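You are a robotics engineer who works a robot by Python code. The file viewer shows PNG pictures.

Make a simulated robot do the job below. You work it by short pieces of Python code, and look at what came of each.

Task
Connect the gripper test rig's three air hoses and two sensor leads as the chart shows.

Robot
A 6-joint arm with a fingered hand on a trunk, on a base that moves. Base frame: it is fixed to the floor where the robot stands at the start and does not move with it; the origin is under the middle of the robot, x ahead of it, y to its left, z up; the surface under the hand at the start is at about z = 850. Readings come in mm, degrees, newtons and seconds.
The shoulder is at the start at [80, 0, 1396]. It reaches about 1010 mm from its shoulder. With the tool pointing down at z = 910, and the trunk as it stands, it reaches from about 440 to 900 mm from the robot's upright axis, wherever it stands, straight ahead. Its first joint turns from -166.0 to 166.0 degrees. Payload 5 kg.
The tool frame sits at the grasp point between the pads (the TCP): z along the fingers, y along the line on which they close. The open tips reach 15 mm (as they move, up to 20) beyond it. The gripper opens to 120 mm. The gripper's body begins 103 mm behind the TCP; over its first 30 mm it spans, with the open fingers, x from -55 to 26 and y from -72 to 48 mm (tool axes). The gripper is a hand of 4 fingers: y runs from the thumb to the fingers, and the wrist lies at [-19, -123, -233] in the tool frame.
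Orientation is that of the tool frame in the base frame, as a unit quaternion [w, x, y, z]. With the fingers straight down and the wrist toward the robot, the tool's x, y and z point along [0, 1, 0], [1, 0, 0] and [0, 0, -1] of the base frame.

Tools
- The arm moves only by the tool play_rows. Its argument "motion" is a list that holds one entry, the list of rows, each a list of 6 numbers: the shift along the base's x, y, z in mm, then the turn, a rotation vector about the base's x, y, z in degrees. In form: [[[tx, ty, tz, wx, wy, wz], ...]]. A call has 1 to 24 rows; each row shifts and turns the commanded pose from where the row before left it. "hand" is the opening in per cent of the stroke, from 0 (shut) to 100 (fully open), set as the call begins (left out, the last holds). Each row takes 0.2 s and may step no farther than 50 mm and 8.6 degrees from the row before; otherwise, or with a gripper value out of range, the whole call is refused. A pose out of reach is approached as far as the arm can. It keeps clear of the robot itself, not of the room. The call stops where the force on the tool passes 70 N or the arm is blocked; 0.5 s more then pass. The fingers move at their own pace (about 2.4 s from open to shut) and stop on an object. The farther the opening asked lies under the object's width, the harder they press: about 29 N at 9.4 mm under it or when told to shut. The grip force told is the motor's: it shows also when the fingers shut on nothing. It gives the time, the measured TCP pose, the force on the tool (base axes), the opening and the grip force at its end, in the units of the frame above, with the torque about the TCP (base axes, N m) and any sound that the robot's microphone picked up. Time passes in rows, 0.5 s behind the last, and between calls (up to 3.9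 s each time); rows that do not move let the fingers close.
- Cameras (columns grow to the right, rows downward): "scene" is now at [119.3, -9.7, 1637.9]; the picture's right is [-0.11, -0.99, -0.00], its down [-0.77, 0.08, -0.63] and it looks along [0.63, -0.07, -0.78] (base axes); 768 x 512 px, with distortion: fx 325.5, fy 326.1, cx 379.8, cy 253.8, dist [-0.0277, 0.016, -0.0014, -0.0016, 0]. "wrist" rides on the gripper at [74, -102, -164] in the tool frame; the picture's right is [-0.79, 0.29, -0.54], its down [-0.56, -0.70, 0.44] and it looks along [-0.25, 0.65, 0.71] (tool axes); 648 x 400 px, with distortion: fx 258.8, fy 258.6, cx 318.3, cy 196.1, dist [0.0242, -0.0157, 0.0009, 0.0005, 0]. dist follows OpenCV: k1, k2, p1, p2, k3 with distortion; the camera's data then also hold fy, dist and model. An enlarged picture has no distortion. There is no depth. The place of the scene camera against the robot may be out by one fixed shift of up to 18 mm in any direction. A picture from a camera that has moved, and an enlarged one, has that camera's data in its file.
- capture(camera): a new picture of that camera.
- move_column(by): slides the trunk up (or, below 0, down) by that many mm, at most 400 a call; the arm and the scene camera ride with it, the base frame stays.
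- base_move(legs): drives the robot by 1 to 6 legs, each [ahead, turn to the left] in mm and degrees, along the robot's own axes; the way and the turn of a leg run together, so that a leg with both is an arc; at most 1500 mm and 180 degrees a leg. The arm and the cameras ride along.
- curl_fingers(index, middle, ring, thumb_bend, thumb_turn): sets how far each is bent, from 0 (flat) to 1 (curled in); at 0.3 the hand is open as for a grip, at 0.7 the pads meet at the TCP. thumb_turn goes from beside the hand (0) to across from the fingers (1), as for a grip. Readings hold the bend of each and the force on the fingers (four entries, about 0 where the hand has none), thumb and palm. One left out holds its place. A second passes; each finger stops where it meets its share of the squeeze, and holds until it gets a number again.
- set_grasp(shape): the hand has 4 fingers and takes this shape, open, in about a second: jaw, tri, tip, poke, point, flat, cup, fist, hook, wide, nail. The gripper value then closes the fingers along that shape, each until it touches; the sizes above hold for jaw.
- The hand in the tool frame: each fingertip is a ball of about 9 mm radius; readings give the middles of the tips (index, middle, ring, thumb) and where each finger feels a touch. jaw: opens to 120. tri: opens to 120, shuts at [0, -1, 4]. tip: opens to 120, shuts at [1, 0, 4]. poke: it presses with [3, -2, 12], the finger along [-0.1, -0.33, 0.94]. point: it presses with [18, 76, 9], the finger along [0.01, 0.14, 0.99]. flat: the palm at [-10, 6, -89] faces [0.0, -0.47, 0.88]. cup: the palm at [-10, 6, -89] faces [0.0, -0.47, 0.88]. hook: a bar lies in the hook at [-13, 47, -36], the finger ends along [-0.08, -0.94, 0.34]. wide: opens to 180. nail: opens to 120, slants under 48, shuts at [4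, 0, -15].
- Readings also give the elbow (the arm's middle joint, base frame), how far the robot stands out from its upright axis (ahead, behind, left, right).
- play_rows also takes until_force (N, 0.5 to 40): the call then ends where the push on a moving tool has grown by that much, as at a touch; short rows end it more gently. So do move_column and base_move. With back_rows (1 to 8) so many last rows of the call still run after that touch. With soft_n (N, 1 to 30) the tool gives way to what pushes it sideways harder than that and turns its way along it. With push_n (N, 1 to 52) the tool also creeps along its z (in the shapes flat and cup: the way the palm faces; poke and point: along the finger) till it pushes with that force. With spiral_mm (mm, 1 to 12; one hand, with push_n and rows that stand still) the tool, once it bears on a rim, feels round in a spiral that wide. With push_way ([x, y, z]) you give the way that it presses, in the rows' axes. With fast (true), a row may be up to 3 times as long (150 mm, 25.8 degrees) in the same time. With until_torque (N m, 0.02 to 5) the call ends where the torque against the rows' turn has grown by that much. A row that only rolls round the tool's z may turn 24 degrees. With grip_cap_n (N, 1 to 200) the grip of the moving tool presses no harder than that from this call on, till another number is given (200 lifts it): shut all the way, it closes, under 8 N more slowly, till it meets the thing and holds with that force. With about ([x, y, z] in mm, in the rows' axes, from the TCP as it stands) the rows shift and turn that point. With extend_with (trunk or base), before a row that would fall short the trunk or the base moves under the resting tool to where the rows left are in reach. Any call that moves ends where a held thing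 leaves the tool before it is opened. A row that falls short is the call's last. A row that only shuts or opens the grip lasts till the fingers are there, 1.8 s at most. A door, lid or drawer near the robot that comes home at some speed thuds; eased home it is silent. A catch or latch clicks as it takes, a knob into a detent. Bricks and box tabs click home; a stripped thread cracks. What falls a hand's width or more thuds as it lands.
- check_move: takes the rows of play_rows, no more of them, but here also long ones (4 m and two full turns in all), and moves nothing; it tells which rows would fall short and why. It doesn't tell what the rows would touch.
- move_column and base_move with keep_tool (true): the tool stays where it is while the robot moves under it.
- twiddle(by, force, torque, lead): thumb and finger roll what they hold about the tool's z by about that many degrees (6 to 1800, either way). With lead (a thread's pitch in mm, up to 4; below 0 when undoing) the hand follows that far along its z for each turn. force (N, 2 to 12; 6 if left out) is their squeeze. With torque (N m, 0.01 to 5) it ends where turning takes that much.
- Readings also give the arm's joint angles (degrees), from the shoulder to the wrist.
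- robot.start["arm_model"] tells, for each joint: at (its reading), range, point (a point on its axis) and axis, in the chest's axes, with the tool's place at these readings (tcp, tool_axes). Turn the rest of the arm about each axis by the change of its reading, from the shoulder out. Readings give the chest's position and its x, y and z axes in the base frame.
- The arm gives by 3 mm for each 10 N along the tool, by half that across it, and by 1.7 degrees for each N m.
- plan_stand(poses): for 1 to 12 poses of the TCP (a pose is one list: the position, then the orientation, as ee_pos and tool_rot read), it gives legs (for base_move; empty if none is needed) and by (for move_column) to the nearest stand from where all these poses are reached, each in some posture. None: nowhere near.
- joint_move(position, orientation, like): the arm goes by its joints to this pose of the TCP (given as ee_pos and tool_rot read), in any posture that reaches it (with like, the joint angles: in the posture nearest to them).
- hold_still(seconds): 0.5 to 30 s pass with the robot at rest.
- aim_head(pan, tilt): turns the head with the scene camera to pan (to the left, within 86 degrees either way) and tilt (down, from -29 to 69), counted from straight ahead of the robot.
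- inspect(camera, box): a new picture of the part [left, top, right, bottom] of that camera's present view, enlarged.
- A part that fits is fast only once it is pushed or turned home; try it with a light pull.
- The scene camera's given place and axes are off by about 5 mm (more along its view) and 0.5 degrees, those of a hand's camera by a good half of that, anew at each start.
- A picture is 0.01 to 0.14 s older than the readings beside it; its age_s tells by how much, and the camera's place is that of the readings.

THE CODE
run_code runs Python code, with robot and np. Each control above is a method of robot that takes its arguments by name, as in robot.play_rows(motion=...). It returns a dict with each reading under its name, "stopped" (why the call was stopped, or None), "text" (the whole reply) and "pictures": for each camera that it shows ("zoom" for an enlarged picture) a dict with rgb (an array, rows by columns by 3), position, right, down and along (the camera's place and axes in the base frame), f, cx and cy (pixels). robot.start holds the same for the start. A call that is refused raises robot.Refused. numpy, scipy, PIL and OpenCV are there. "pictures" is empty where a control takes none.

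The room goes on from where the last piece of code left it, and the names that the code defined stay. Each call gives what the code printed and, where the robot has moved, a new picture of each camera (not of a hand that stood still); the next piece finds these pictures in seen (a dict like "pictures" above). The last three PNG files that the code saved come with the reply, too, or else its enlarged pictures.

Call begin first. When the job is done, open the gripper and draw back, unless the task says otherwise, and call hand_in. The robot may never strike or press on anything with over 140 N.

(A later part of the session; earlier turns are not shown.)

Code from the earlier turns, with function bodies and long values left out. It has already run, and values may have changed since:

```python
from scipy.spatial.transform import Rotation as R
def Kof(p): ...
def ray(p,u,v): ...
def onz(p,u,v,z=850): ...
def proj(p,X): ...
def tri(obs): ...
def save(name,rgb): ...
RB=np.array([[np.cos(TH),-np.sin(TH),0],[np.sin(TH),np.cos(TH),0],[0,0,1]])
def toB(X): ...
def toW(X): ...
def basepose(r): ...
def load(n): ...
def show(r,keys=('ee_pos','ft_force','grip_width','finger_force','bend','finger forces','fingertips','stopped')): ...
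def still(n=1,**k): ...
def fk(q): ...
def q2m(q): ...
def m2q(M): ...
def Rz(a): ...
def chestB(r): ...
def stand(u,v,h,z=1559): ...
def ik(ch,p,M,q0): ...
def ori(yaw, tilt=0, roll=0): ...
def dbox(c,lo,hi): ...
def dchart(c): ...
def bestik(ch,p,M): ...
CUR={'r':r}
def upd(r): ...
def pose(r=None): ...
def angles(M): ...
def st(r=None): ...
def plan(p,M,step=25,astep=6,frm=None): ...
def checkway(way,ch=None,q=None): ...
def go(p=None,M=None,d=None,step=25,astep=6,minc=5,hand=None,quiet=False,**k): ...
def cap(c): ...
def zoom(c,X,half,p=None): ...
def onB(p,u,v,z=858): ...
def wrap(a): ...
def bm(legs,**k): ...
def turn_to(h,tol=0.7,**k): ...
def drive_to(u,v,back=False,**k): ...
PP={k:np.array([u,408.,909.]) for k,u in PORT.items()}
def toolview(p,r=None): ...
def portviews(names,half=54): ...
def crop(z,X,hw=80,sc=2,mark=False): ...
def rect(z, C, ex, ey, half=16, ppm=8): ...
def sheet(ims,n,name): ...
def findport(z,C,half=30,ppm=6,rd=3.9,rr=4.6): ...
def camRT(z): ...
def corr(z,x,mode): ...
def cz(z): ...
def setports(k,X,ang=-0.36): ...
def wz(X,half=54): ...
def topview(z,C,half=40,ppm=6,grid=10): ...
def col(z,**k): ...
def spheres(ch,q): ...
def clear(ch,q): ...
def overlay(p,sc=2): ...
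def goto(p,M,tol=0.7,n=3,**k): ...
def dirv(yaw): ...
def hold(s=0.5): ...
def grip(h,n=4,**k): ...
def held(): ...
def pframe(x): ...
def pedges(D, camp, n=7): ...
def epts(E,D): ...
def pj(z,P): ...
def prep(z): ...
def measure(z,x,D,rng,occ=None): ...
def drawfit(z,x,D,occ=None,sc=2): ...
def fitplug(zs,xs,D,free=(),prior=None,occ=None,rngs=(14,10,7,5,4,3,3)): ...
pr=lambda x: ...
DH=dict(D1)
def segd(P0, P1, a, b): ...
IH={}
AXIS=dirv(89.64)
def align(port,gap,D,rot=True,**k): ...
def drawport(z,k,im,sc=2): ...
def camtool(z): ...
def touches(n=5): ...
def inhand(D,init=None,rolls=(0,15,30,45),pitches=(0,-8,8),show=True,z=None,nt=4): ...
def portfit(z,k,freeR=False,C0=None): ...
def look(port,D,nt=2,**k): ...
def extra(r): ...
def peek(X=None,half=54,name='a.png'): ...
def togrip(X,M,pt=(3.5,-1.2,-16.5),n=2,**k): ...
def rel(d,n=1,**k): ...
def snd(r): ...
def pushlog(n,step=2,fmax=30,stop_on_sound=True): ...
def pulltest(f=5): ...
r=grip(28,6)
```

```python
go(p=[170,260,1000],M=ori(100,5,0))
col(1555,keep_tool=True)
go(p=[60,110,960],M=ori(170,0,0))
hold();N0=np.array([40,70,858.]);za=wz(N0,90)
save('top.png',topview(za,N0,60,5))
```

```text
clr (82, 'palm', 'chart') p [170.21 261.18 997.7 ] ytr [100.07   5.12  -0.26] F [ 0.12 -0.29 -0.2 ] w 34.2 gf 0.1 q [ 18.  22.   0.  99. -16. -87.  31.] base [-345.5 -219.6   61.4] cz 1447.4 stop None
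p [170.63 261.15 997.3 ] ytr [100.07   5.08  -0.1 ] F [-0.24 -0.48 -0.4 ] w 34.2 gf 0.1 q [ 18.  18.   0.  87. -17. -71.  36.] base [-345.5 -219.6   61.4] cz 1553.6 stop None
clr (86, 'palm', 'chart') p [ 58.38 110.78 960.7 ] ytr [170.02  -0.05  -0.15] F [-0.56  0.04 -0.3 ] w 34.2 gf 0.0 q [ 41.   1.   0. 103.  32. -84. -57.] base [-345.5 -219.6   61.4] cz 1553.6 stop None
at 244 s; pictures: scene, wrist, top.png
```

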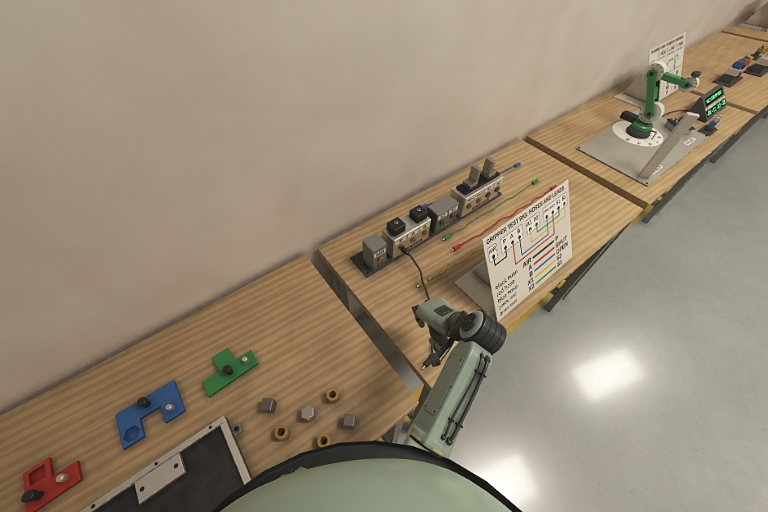

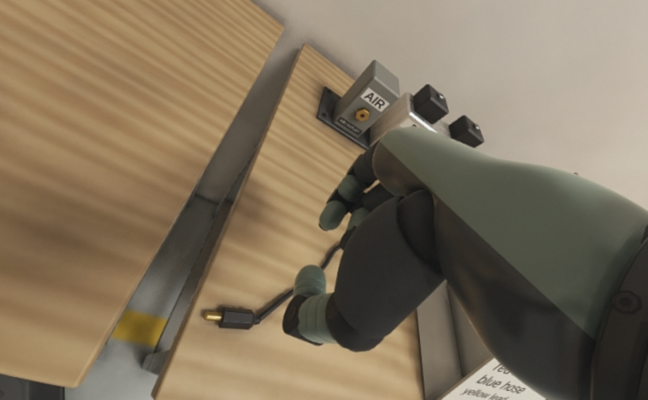

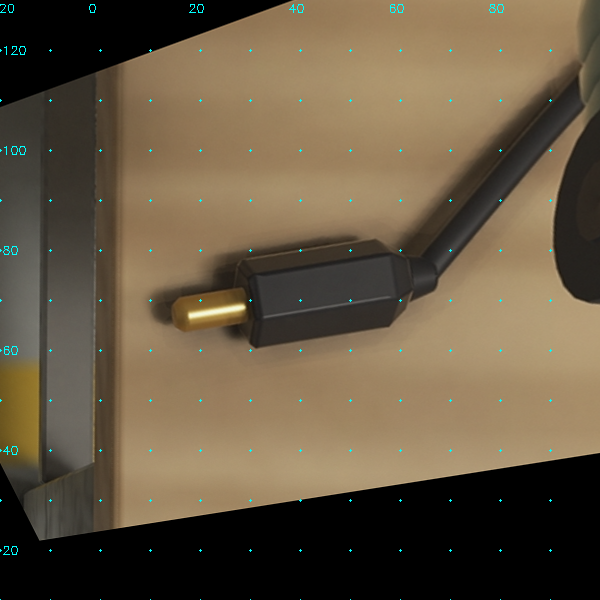

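```python
def fittable(z,front,yaw,D,zc=857.8,free=(),occ=None,rngs=(24,16,10,7,5,4,3,3),name='fit.png'):
    pr=lambda x:np.array([(x[2]-zc)*6,x[4]*3,x[5]*.2])
    best=None
    for dy in (0,-6,6):
        xs,D2,sc=fitplug([z],[np.r_[front[0],front[1],zc,yaw+dy,0,0]],D,free=free,prior=[pr],occ=[occ],rngs=rngs)
        if best is None or sc[0]>best[2]: best=(xs[0],D2,sc[0])
    print('table fit',best[0],'score %.0f'%best[2])
    if name: save(name,drawfit(z,best[0],best[1],occ))
    return best[0],best[1]
def thumbocc(z):
    p,M=camtool(z);th=p+M@np.array(CUR['r']['fingertips'][3]);cam=toB(z['position'])
    thuv=pj(z,np.array([th,th+M@np.array([0,-25,-3.])]));rad=z['f']*11/np.linalg.norm(th-cam)
    def occ(P,uv,c):
        o=np.zeros(len(uv),bool)
        for s in np.linspace(0,1,6): o|=np.linalg.norm(uv-(thuv[0]*(1-s)+thuv[1]*s),axis=1)<rad
        return o
    return occ
x,_=fittable(za,[28.5,69],188.7,DH)
def hover(x,back=17,h=14,tilt=3,rev=False,**k):
    X=np.array([x[0],x[1],858+h])-back*dirv(x[3]);M=ori(x[3]+(180 if rev else 0),tilt,0)
    togrip(X,M,pt=(3.5,-1.0,-15.5),**k)
go(p=[50,72,900],M=ori(x[3],3,0))
hover(x,h=18)
z1=wz([x[0]+6,x[1],858],54)
x,_=fittable(z1,x[:2],x[3],DH,occ=thumbocc(z1),rngs=(14,10,7,5,4,3,3))
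```

```text
table fit [ 28.73  69.01 857.77 188.81   0.04   0.21] score 100
clr (86, 'tip', 'table') p [ 49.95  70.31 898.1 ] ytr [-171.11    2.96   -0.34] F [ 0.75  0.66 -0.3 ] w 34.2 gf 0.1 q [ 47.   6.   0.  87.  37. -92. -82.] base [-345.5 -219.6   61.4] cz 1553.6 stop None
pinch err [-1.43  0.27 -1.5 ]
p [ 46.94  75.12 858.7 ] ytr [-170.73    3.27    0.22] F [ 0.04 -0.5  -0.7 ] w 34.2 gf 0.0 q [ 46.   6.   0.  80.  37. -86. -86.] base [-345.5 -219.6   61.4] cz 1553.6 stop None
table fit [ 29.16  68.56 857.89 189.17  -0.1    2.28] score 92
at 249 s; pictures: scene, wrist, fit.png
```

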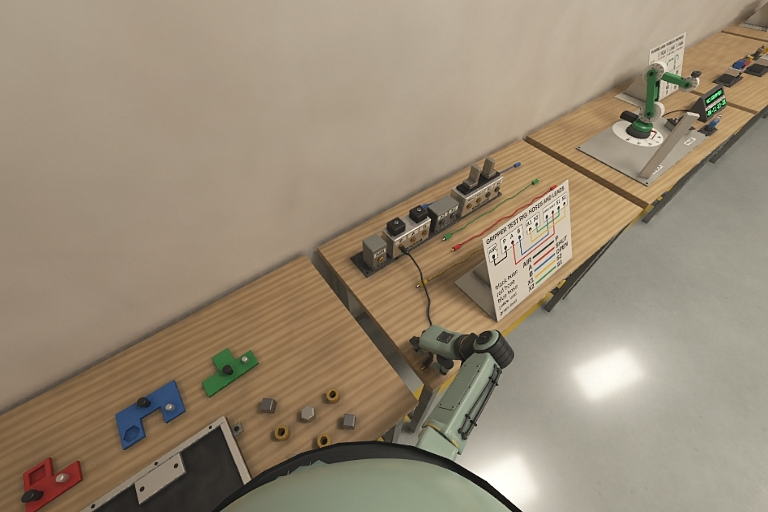

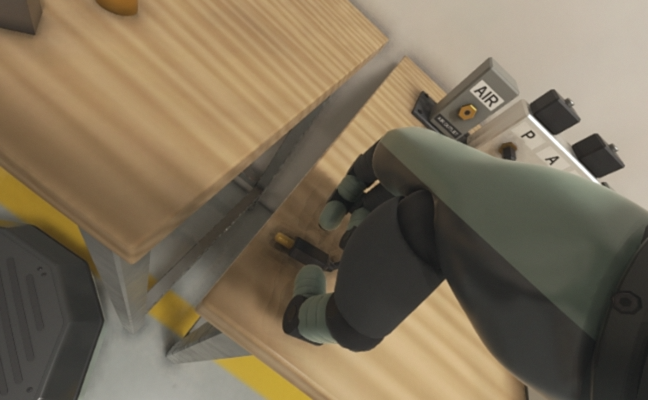

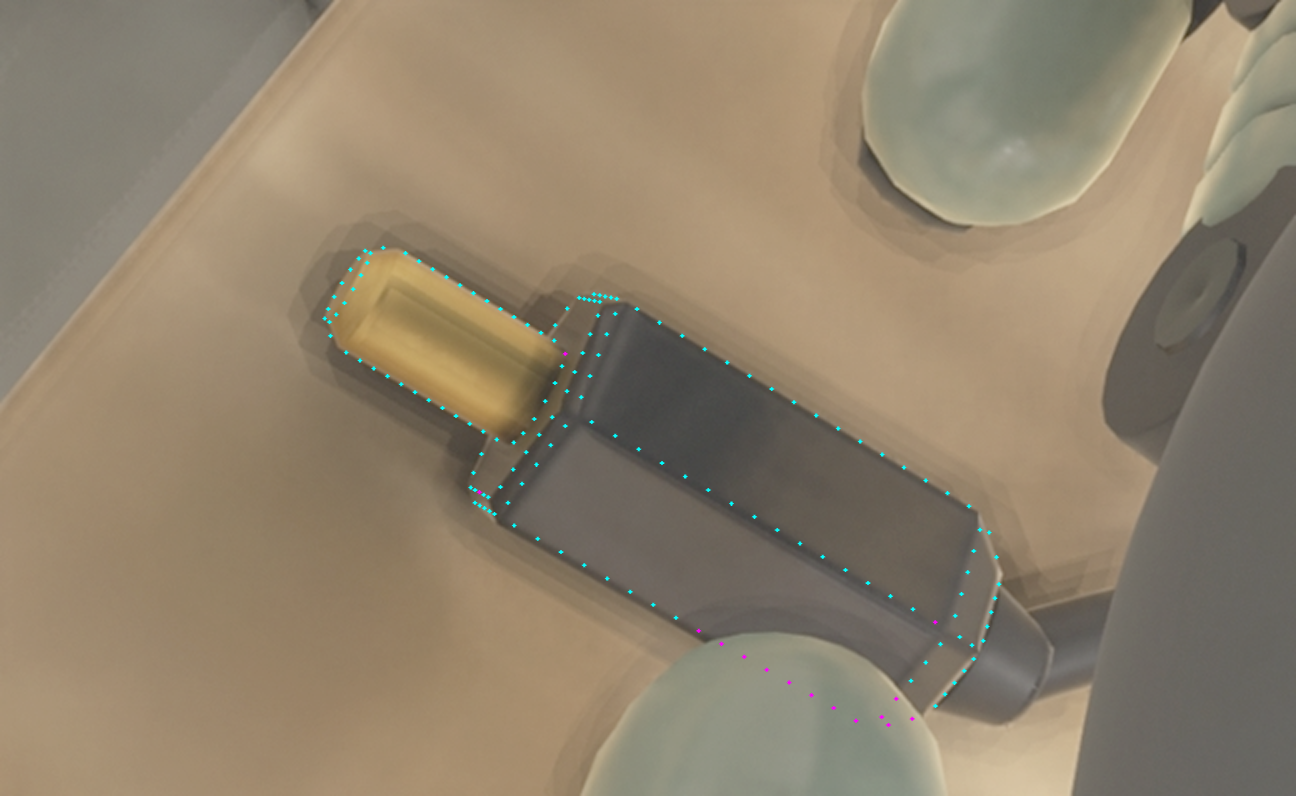

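```python
def pick(x,back=17,tilt=3,rev=False,capn=12):
    hover(x,back=back,h=7,tilt=tilt,rev=rev,n=2)
    r=go(d=[0,0,-14],step=1.5,minc=-12,until_force=3);print(r['finger forces'],r.get('touch'))
    if pose()[0][2]>847: raise RuntimeError('touched high')
    upd(still(3,push_n=3))
    r=grip(0,8,grip_cap_n=5,push_n=3)
    r=grip(0,3,grip_cap_n=capn);print(r.get('touch'));st()
    if r['grip_width']<7: raise RuntimeError('empty?')
    r=go(d=[0,0,16],step=4,minc=-12);print(r['finger forces'],r.get('touch'))
pick(x)
r=go(d=[10,10,40],step=10);print(r['finger forces'],r.get('touch'))
z=peek()
```

```text
pinch err [ 0.44  0.56 -0.43]
p [ 48.56  73.88 849.6 ] ytr [-170.85    3.01   -0.09] F [-0.03 -0.42  0.4 ] w 34.2 gf 0.1 q [ 47.   6.   0.  78.  38. -85. -87.] base [-345.5 -219.6   61.4] cz 1553.5 stop None
clr (21, 'tip', 'table') p [ 47.73  74.22 844.2 ] ytr [-170.85    2.82   -0.26] F [-0.23 -0.2   1.4 ] w 34.2 gf 0.1 q [ 47.   7.   0.  77.  38. -84. -88.] base [-345.5 -219.6   61.4] cz 1553.5 stop stopped in row 8: the force on the tool changed by as much as was asked; the commanded pose now lies on the row's line, as far along as the tool got
[1.1, 0.0, 0.0, 0.0, 0.0, 0.0] [[8.3, 22.0, -6.1], None, None, None]
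w 12.9 gf 4.9 ff [6.1, 0.0, 0.0, 0.0, 4.6, 0.0] tips [[5.4, 12.2, -14.4], [-10.5, -3.0, -67.4], [3.6, -20.1, -17.5]] F [-0.16 -0.27  2.4 ] None
w 10.5 gf 11.9 ff [13.6, 0.1, 0.1, 0.1, 10.6, 0.0] tips [[5.0, 11.7, -15.3], [-10.7, -3.1, -69.3], [3.6, -20.1, -17.5]] F [-0.83  0.34  4.7 ] None
[[5.9, 6.6, -13.2], None, None, [3.3, -11.6, -14.1]]
p [ 47.22  74.04 844.4 ] ytr [-170.85    2.82   -0.26] F [-0.83  0.34  4.7 ] w 10.5 gf 11.9 q [ 47.   7.   0.  76.  38. -84. -88.] base [-345.5 -219.6   61.4] cz 1553.5 stop None
clr (34, 'tip', 'table') p [ 47.41  74.73 858.4 ] ytr [-170.85    2.82   -0.26] F [ 0.94 -0.77  0.8 ] w 9.5 gf 11.9 q [ 47.   6.   0.  80.  37. -86. -86.] base [-345.5 -219.6   61.4] cz 1553.4 stop None
[9.9, 0.0, 0.0, 0.1, 9.1, 0.1] [[4.1, 6.8, -13.3], None, None, [2.7, -11.7, -12.8]]
clr (51, 'tip', 'table') p [ 58.49  84.7  897.9 ] ytr [-170.85    2.82   -0.26] F [-0.68  0.47  0.2 ] w 9.5 gf 12.1 q [ 46.   7.   0.  85.  37. -90. -82.] base [-345.5 -219.6   61.4] cz 1553.1 stop None
[10.0, 0.1, 0.0, 0.1, 9.1, 0.0] [[3.5, 6.5, -13.3], None, None, [2.5, -11.4, -12.6]]
at 258 s; pictures: scene, wrist, a.png
```

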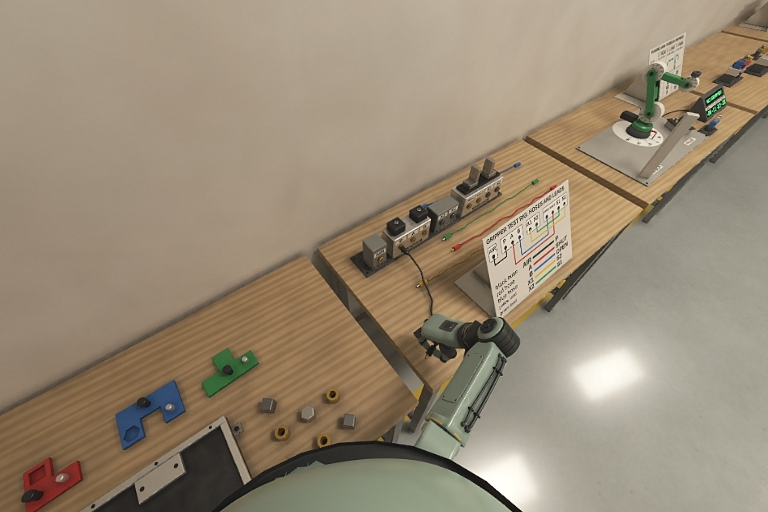

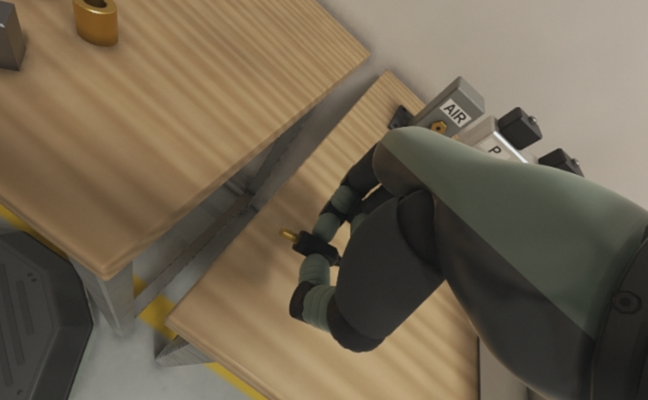

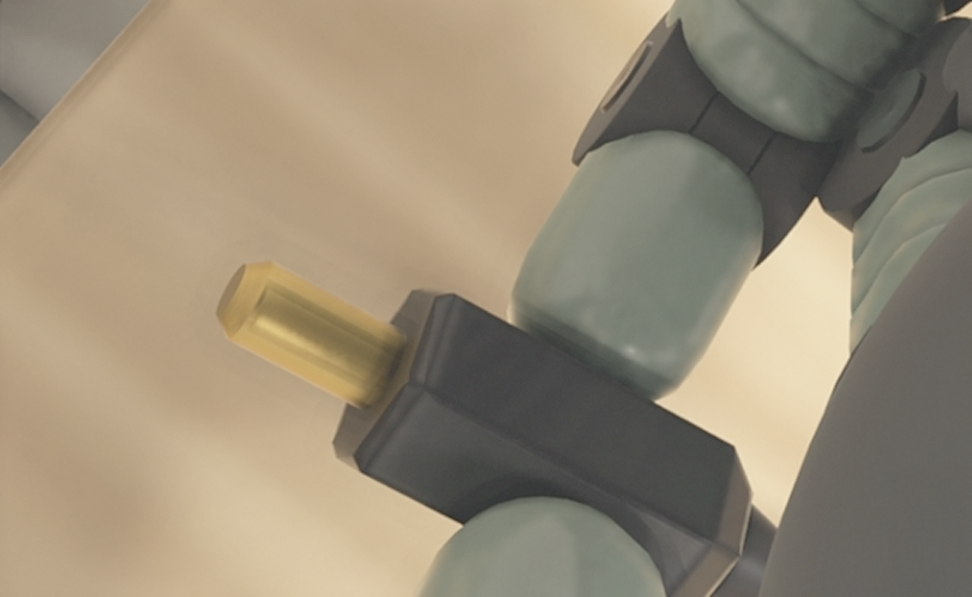

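```python
def tch(): r=CUR['r'];print('   w',r['grip_width'],r['finger forces'],r.get('touch'))
go(p=[50,200,930],M=ori(135,3,0),step=15);tch()
go(p=[80,300,930],M=ori(100,3,0),step=15);tch()
go(p=[134,350,900],M=ori(90,3,0),step=15);tch()
z=peek()
save('b.png',robot.inspect(camera='scene',box=[340,220,520,340])['pictures']['zoom']['rgb'])
```

```text
clr (86, 'tip', 'table') p [ 50.49 198.9  930.6 ] ytr [134.68   3.24  -0.1 ] F [-0.38 -0.33 -0.2 ] w 10.1 gf 11.9 q [ 22.  -0.   0. 100.   7. -62.  -6.] base [-345.5 -219.6   61.4] cz 1553.2 stop None
   w 10.1 [10.2, 0.0, 0.1, 0.1, 9.3, 0.0] [[4.9, 6.6, -14.4], None, None, [3.9, -12.0, -13.2]]
clr (100, 'finger', 'air') p [ 78.34 301.29 927.8 ] ytr [100.29   2.68   0.32] F [-0.13  0.15  0.  ] w 10.0 gf 11.9 q [  6.  14.   0.  81. -25. -68.  50.] base [-345.5 -219.6   61.4] cz 1553.8 stop None
   w 10.0 [10.3, 0.1, 0.0, 0.1, 9.3, 0.0] [[5.4, 6.3, -13.7], None, None, [4.3, -10.5, -13.5]]
clr (55, 'finger', 'air') p [135.51 350.15 902.3 ] ytr [89.77  2.97  0.17] F [-1.31  0.58 -0.2 ] w 10.0 gf 11.6 q [  6.  29.   0.  53. -32. -62.  67.] base [-345.5 -219.6   61.4] cz 1553.8 stop None
   w 10.0 [10.0, 0.1, 0.0, 0.0, 9.3, 0.0] [[4.7, 6.1, -14.8], None, None, [4.0, -10.8, -13.5]]
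at 265 s; pictures: scene, wrist, a.png, b.png
```

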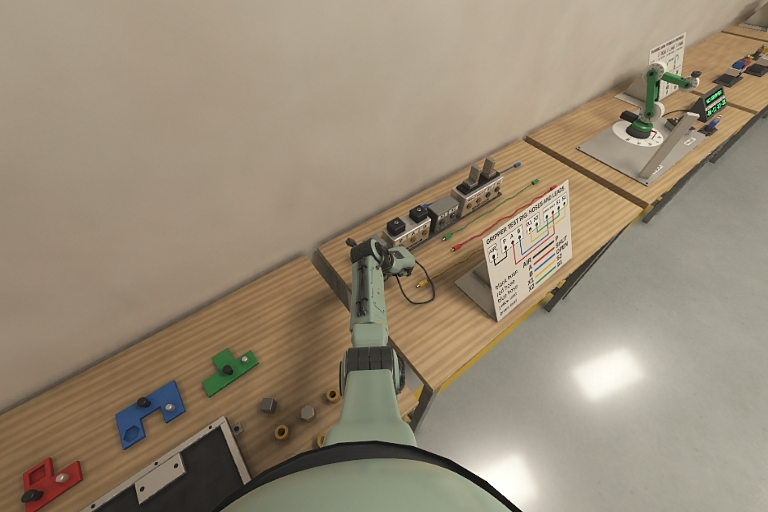

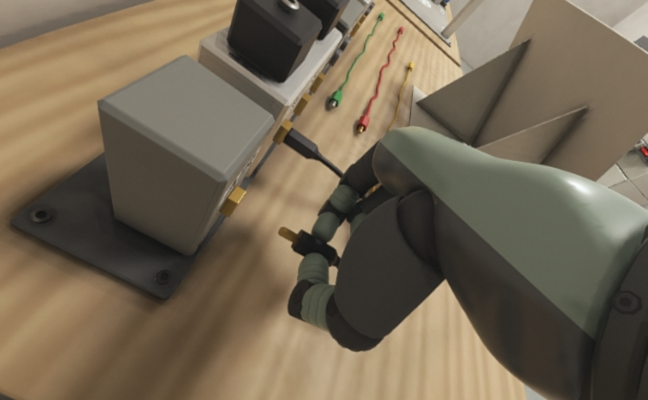

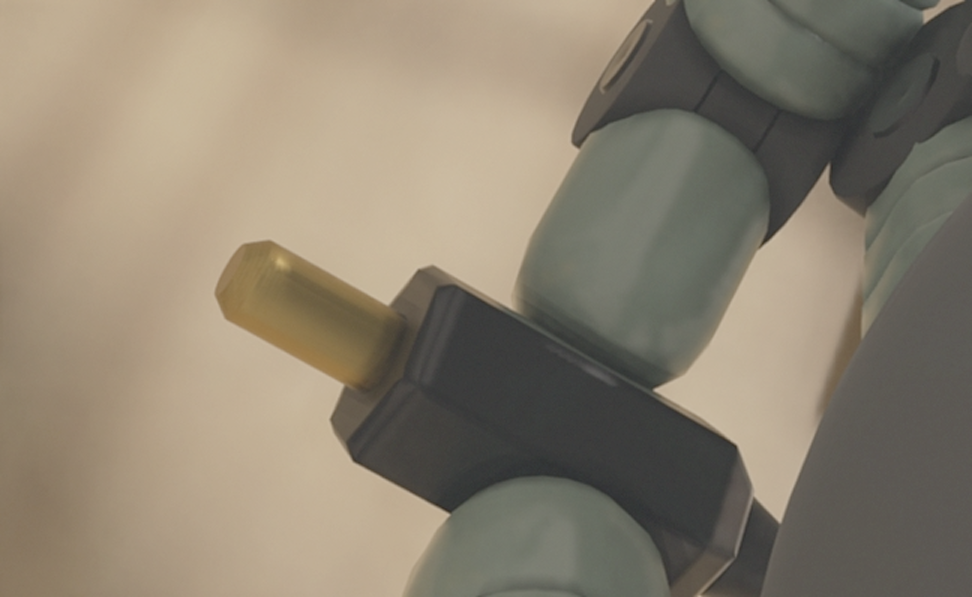

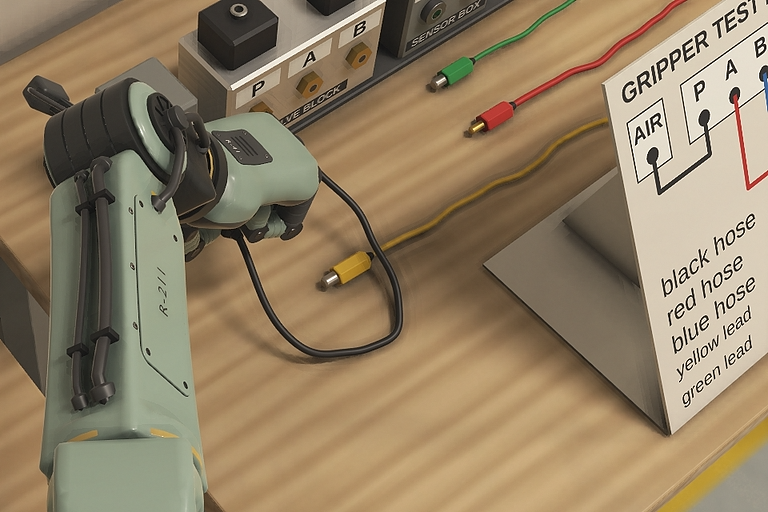

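```python
def inhand(D,init=None,rolls=(0,15,30,45),pitches=(0,-8,8),show=True,z=None,nt=3,quiet=True):
    T,sd=touches(nt);r=CUR['r'];z=z or wz(held(),54);p,M=camtool(z);mid=p+M@T.mean(0);to=thumbocc(z)
    def occ(P,uv,c): return to(P,uv,c)
    def prior(x):
        o,Mp=pframe(x);w=mid-o;e=(w-Mp[:,0]*(w@Mp[:,0]));return np.array([e@M[:,1]/0.4,e@M[:,2]/1.0,np.degrees(Mp[:,0]@M[:,1])/1.5])
    res=[]
    if init is None:
        A=[(M@R.from_euler('y',3+pt,degrees=True).as_matrix().T@np.diag([1,-1,-1.])@R.from_euler('x',ro,degrees=True).as_matrix()) for ro in rolls for pt in pitches];rn=(30,20,14,10,7,5,4,3,3)
        starts=[]
        for Mw in A:
            e=R.from_matrix(Mw).as_euler('ZYX',degrees=True);starts.append(np.r_[mid+Mw[:,0]*17,e[0],-e[1],e[2]])
    else:
        o,Mp=init;Mw=M@Mp;e=R.from_matrix(Mw).as_euler('ZYX',degrees=True)
        starts=[np.r_[p+M@o,e[0],-e[1]+pt,e[2]+ro] for ro in (0,-10,10) for pt in (0,-5,5)];rn=(14,10,7,5,4,3,3)
    for s in starts:
        xs,_,sc=fitplug([z],[s],D,prior=[prior],occ=[occ],rngs=rn);res.append((sc[0]-0.5*(prior(xs[0])**2).sum(),xs[0]))
    res.sort(key=lambda a:-a[0])
    for sc,x in res[:(1 if quiet else 3)]:
        o,Mp=pframe(x);print('  score %.0f'%sc,x,'tool',(o-p)@M,'touchmid',T.mean(0),'prior',prior(x))
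    x=res[0][1];o,Mp=pframe(x)
    if show: save('fit.png',drawfit(z,x,D,occ))
    IH.update(x=x,rel=((o-p)@M,M.T@Mp),z=z,tip=o+Mp[:,0]*D['Lp'],dir=Mp[:,0],occ=occ,score=res[0][0]);return x
def servo(port,D,gap=3.0,tol=0.6,n=5,minc=0):
    e=look(port,D)
    for i in range(n):
        if np.hypot(e[0],e[2])<tol and abs(e[1]+gap)<1.5: break
        go(d=np.array([-e[0],0,-e[2]])+AXIS*(-gap-e[1]),step=3,minc=minc,quiet=True);e=look(port,D)
    st();return e
x=inhand(DH,quiet=False)
align('AIR',12,DH);e=look('AIR',DH)
align('AIR',7,DH);e=servo('AIR',DH)
```

```text
score 82 [132.05 368.97 913.18  90.53  -1.97  55.98] tool [ 20.27  -3.46 -10.93] touchmid [  4.43  -2.65 -13.57] prior [ 1.53 -1.27 -0.47]
  score 82 [132.04 368.98 913.21  90.55  -1.91  -4.04] tool [ 20.27  -3.48 -10.96] touchmid [  4.43  -2.65 -13.57] prior [ 1.55 -1.25 -0.49]
  score 82 [132.09 368.95 913.11  90.45  -2.1   55.96] tool [ 20.25  -3.42 -10.86] touchmid [  4.43  -2.65 -13.57] prior [ 1.49 -1.3  -0.42]
clr (37, 'finger', 'air') p [137.96 368.91 898.3 ] ytr [88.89  4.88 -0.02] F [-0.79 -0.16 -0.9 ] w 10.2 gf 12.2 q [  5.  33.   0.  47. -34. -58.  72.] base [-345.5 -219.6   61.4] cz 1553.7 stop None
  score 78 [135.41 390.31 910.92  89.81   0.35  55.71] tool [ 20.35  -3.47 -11.18] touchmid [  4.25  -2.75 -14.25] prior [ 1.1  -1.79 -0.67]
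ERR [  1.99 -12.47   0.71] yaw 89.8 pitch 0.4 port shift [-1.06  0.86 -0.7 ] R 12.02 w 10.2
clr (34, 'finger', 'air') p [137.42 375.75 899.  ] ytr [88.9   4.56  0.11] F [-0.2  -0.84 -0.2 ] w 10.2 gf 12.4 q [  5.  34.   0.  45. -34. -58.  72.] base [-345.5 -219.6   61.4] cz 1553.7 stop None
  score 75 [134.51 393.33 911.25  89.86  -0.05  55.98] tool [ 20.34  -3.33 -11.04] touchmid [  4.6   -2.65 -13.7 ] prior [ 0.96 -1.39 -0.71]
ERR [ 0.66 -8.47  0.62] yaw 89.9 pitch -0.0 port shift [-0.66 -0.12 -0.39] R 12.01 w 10.2
  score 73 [133.39 398.99 911.56  89.86   0.07  55.84] tool [ 20.3   -3.27 -10.89] touchmid [  4.55  -2.52 -13.72] prior [ 1.14 -1.59 -0.68]
ERR [-0.74 -2.33  0.74] yaw 89.9 pitch 0.1 port shift [-0.42 -0.6  -0.16] R 12.02 w 10.2
  score 73 [134.28 399.73 910.13  89.67  -0.29  55.84] tool [ 20.14  -3.07 -10.6 ] touchmid [  4.33  -2.45 -14.12] prior [ 0.94 -2.17 -0.57]
ERR [ 0.66 -2.05 -0.42] yaw 89.7 pitch -0.3 port shift [-0.89 -0.14 -0.52] R 12.08 w 10.2
  score 73 [133.57 399.02 910.56  89.83   0.13  55.97] tool [ 20.33  -3.28 -10.94] touchmid [  4.52  -2.55 -14.38] prior [ 1.13 -2.18 -0.66]
ERR [-0.14 -3.21  0.14] yaw 89.8 pitch 0.1 port shift [-0.82  0.31 -0.55] R 12.03 w 10.2
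p [136.53 380.41 898.  ] ytr [88.9   4.56  0.11] F [0.58 0.24 0.4 ] w 10.2 gf 11.5 q [  4.  35.   0.  43. -34. -58.  73.] base [-345.5 -219.6   61.4] cz 1553.8 stop None
at 276 s; pictures: scene, wrist, fit.png
```

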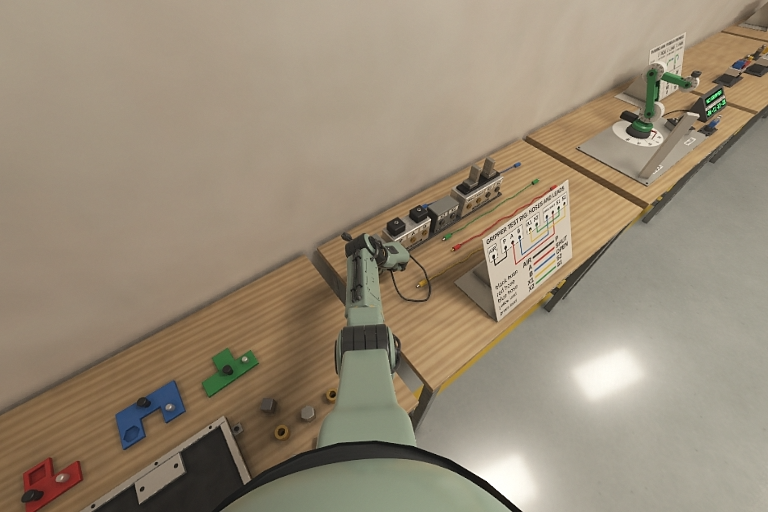

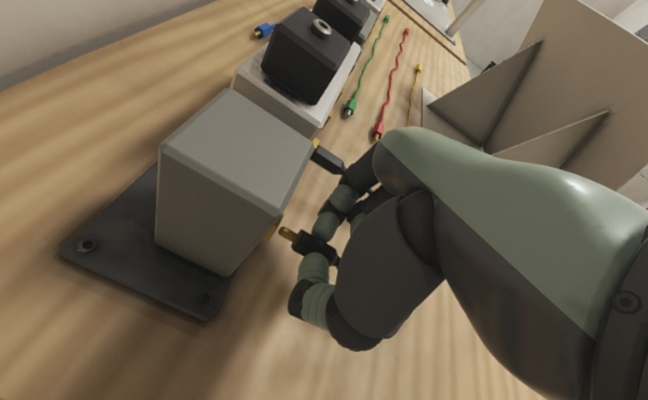

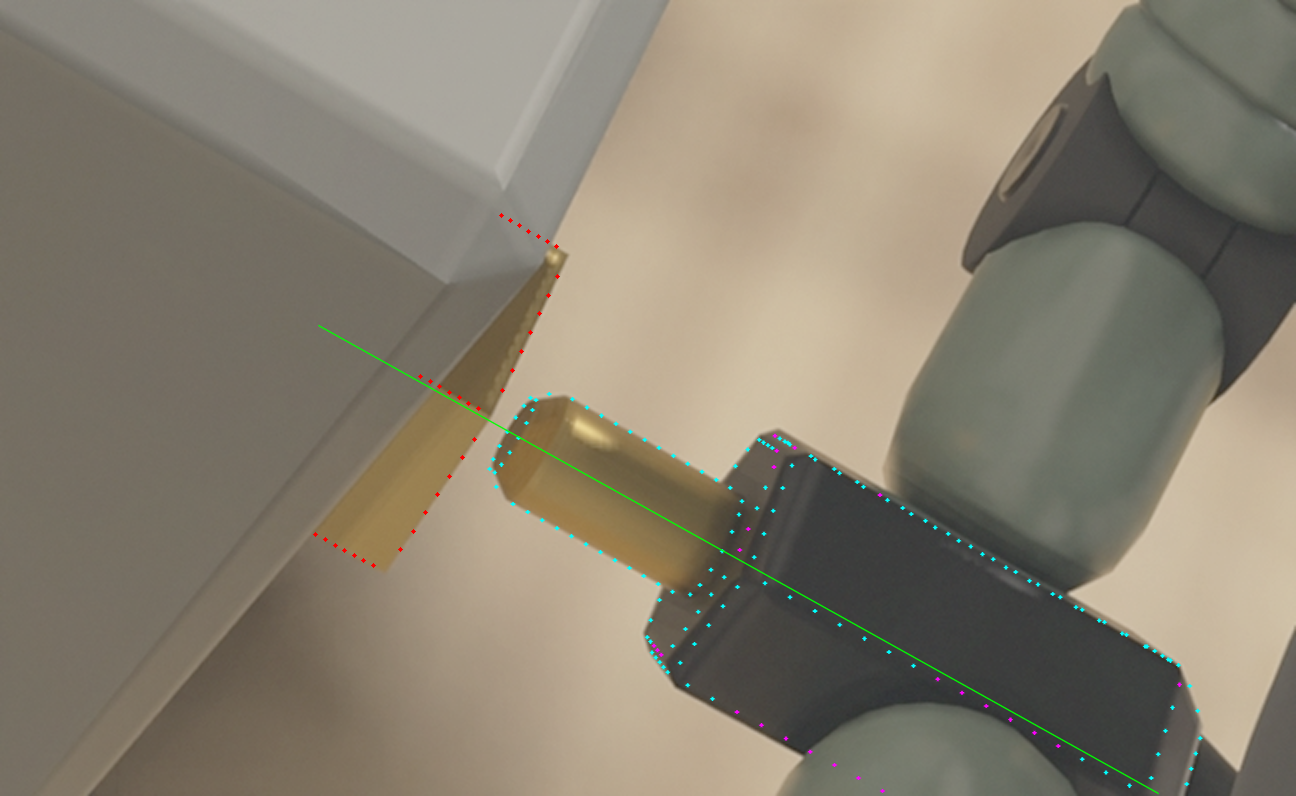

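```python
p0=pose()[0].copy()
r=pushlog(7,2,4.5)
print('advance',(pose()[0]-p0))
z=peek()
```

```text
0 [135.04 381.5  898.  ] F [ 0.67 -0.61 -0.9 ] w 10.2 touch [[5.2, 5.4, -13.9], None, None, [4.0, -10.2, -14.0]] [] None
1 [136.11 382.71 897.4 ] F [ 0.01  0.14 -0.1 ] w 10.2 touch [[4.9, 5.9, -13.6], None, None, [3.6, -10.7, -13.8]] [] None
2 [136.35 383.05 898.  ] F [ 0.18 -4.76 -0.9 ] w 10.2 touch [[4.4, 5.6, -13.7], None, None, [3.4, -11.1, -13.9]] [] None
advance [-0.18  2.63  0.  ]
at 278 s; pictures: scene, wrist, a.png
```

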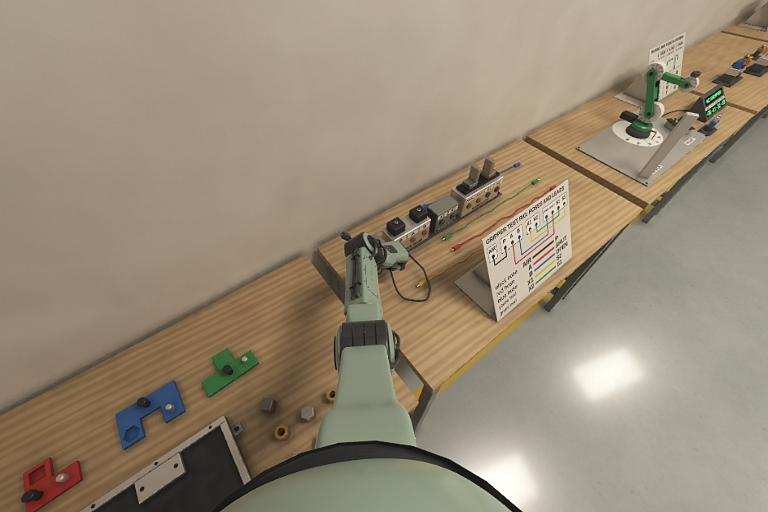

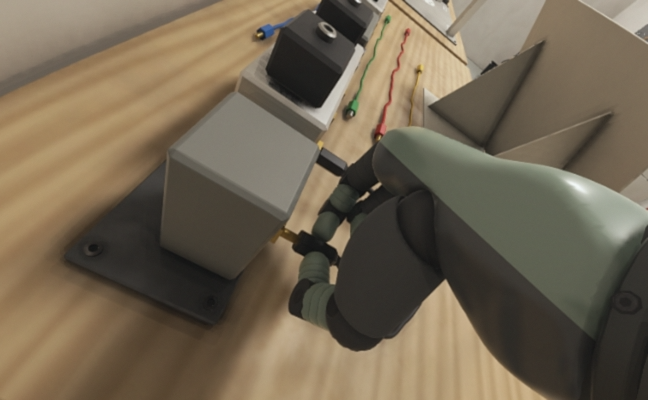

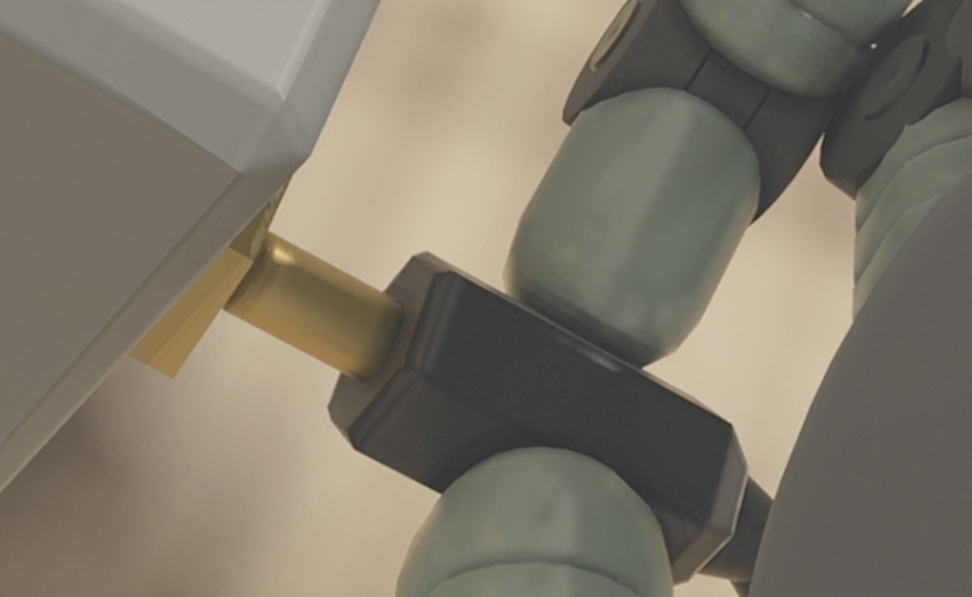

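```python
e=look('AIR',DH)
def Fb(): return np.array(CUR['r']['ft_force'])@RB
def tryin(port,D,off,gap=1.5):
    # off: wanted (u,z) error of the tip estimate
    while Fb()[1]<-1.5: rel(-AXIS*2,2)
    e=look(port,D)
    for i in range(4):
        d=np.array([off[0]-e[0],0,off[1]-e[2]])
        if np.linalg.norm(d)<0.5 and e[1]<-0.5: break
        rel(d+AXIS*min(0,-gap-e[1]),2);e=look(port,D)
    p0=pose()[0].copy();g=-e[1]
    for i in range(9):
        rel(AXIS*1.5,2);adv=(pose()[0]-p0)@AXIS-g
        if Fb()[1]<-3.5 or adv>4: break
    print('TRY',off,'depth %.1f'%adv,Fb());e=look(port,D);return adv,e
rayd=np.array([0.55,-0.83])
for s in (1.3,-1.3):
    adv,e=tryin('AIR',DH,rayd*s)
    if adv>2: break
```

```text
score 68 [134.22 402.46 909.53  90.26  -1.28  56.33] tool [ 19.58  -3.04 -10.11] touchmid [  4.3   -1.8  -13.57] prior [ 2.12 -1.86 -0.95]
ERR [-0.68  0.03 -1.84] yaw 90.3 pitch -1.3 port shift [0.23 0.5  0.06] R 13.00 w 10.4
  score 59 [132.83 401.21 910.24  90.17   5.15  51.69] tool [ 20.67  -3.02 -11.97] touchmid [  5.33  -2.3  -13.28] prior [ 0.98 -1.45 -0.82]
ERR [-1.53 -0.88  0.66] yaw 90.2 pitch 5.1 port shift [-0.27  0.11 -0.18] R 13.17 w 9.9
  score 65 [135.3  401.61 907.43  88.79   1.85  51.17] tool [ 19.96  -2.43 -10.16] touchmid [  4.67  -1.93 -13.5 ] prior [ 1.26 -2.58 -0.  ]
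ERR [ 1.79 -0.37 -2.62] yaw 88.8 pitch 1.8 port shift [-0.8   0.06 -0.5 ] R 12.02 w 9.9
  score 68 [133.93 399.17 910.12  89.11   1.9   51.73] tool [ 20.4   -3.06 -11.02] touchmid [  4.55  -1.95 -13.45] prior [ 2.62 -1.71 -0.14]
ERR [ 0.04 -3.38 -0.04] yaw 89.1 pitch 1.9 port shift [-0.47  0.61 -0.38] R 12.06 w 9.8
  score 72 [135.3  397.19 907.41  92.05  -0.41  56.61] tool [19.31 -3.51 -9.66] touchmid [  4.43  -2.1  -13.68] prior [ 1.42 -2.7  -2.11]
ERR [ 0.12 -5.4  -3.66] yaw 92.1 pitch -0.4 port shift [ 0.12  0.66 -0.02] R 12.02 w 9.8
  score 69 [134.6  399.25 909.8   90.53   1.43  52.55] tool [ 20.07  -3.41 -10.46] touchmid [  3.2   -2.48 -10.82] prior [ 1.17  0.56 -1.04]
ERR [ 1.22 -4.01  0.12] yaw 90.5 pitch 1.4 port shift [-1.33  1.33 -0.98] R 12.02 w 7.2
TRY [ 0.72 -1.08] depth 5.1 [ 0.68 -5.79  1.2 ]
  score 49 [136.44 407.47 907.81  89.09   0.28  65.41] tool [18.85 -3.2  -7.35] touchmid [ 2.4 -2.3 -9.8] prior [ 2.   -1.23 -0.23]
ERR [ 1.43  4.06 -3.18] yaw 89.1 pitch 0.3 port shift [0.6  1.49 0.05] R 12.43 w 7.2
at 296 s; pictures: scene, wrist, fit.png
```

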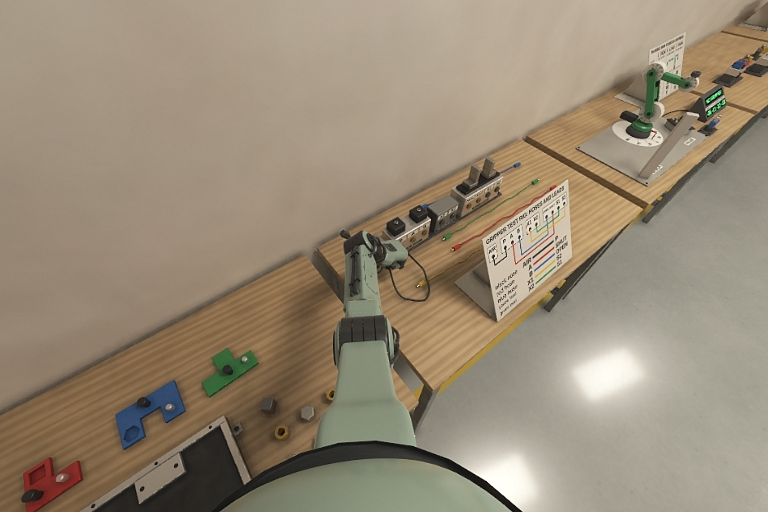

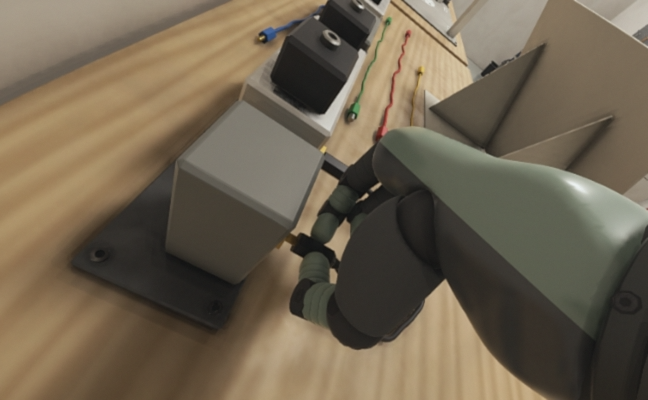

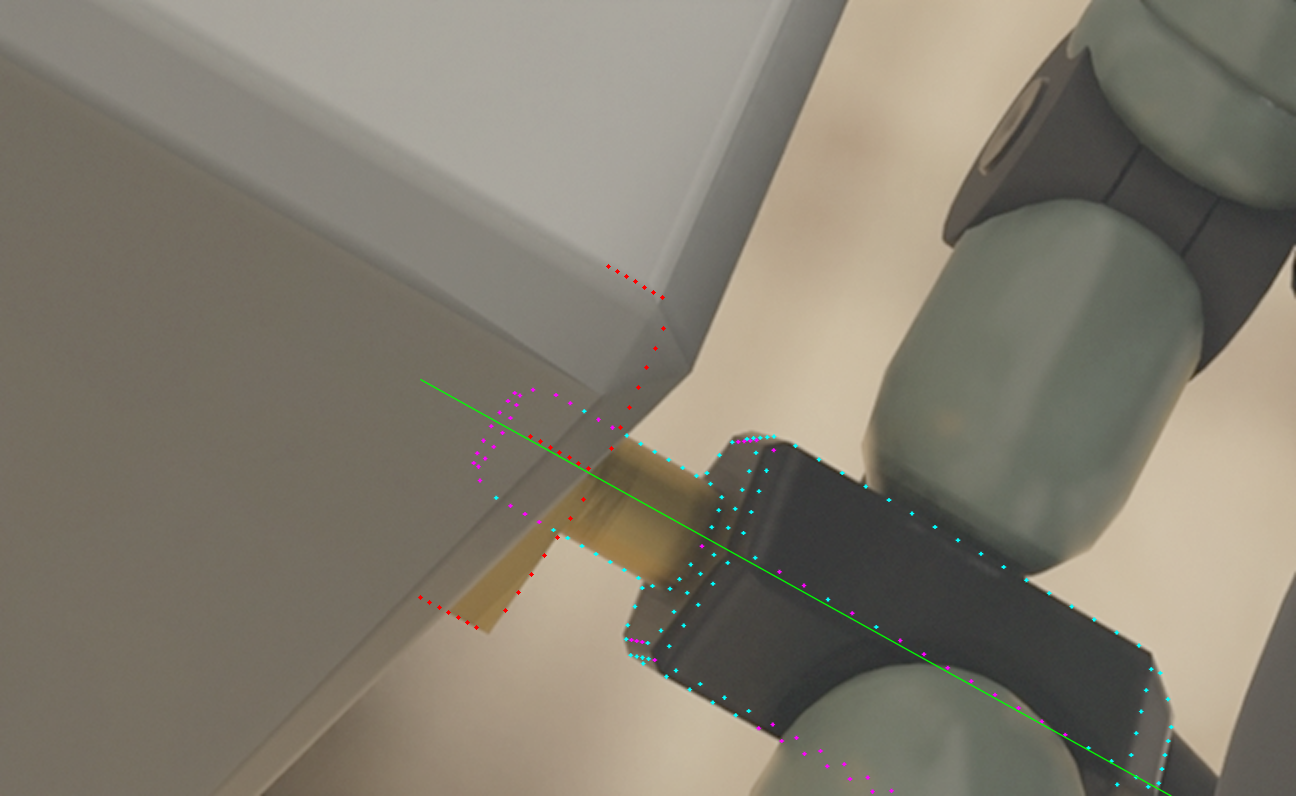

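```python
r=grip(0,2,grip_cap_n=18)
r=pushlog(6,2,10)
z=peek(name='b.png')
while Fb()[1]<-2: rel(-AXIS*2,2)
r=grip(25,6);st()
z=peek()
```

```text
w 6.6 gf 17.8 ff [17.7, 0.0, 0.0, 0.1, 17.8, 0.1] tips [[5.3, 10.8, -13.7], [-10.7, -3.1, -69.3], [2.9, -16.4, -16.6]] F [-0.16 -2.4   0.8 ] None
0 [135.94 391.86 899.3 ] F [-2.06 -3.26  2.1 ] w 6.3 touch [[2.0, 5.4, -8.1], None, None, [1.4, -9.5, -10.3]] [] None
1 [138.53 392.4  901.  ] F [-1.27 -5.23  0.2 ] w 6.3 touch [[1.5, 5.0, -8.0], None, None, [1.1, -9.3, -9.7]] [] None
2 [138.14 392.99 900.6 ] F [-1.32 -8.06  0.8 ] w 6.2 touch [[1.6, 6.1, -7.9], None, None, [0.7, -10.2, -10.1]] [] None
3 [137.41 393.68 898.6 ] F [ -0.66 -10.94   3.2 ] w 6.3 touch [[2.0, 5.3, -8.1], None, None, [1.2, -10.0, -9.8]] [] None
w 30.9 gf 0.1 ff [0.0, 0.0, 0.0, 0.0, 0.0, 0.0] tips [[4.0, 25.3, -15.4], [-11.4, -4.0, -55.8], [2.8, -24.3, -16.6]] F [-0.24  0.58 -0.1 ] None
p [138.12 391.65 898.9 ] ytr [88.9   4.46  0.16] F [-0.24  0.58 -0.1 ] w 30.9 gf 0.1 q [  4.  37.   0.  38. -35. -56.  75.] base [-345.5 -219.6   61.4] cz 1552.9 stop None
at 304 s; pictures: scene, wrist, b.png, a.png
```

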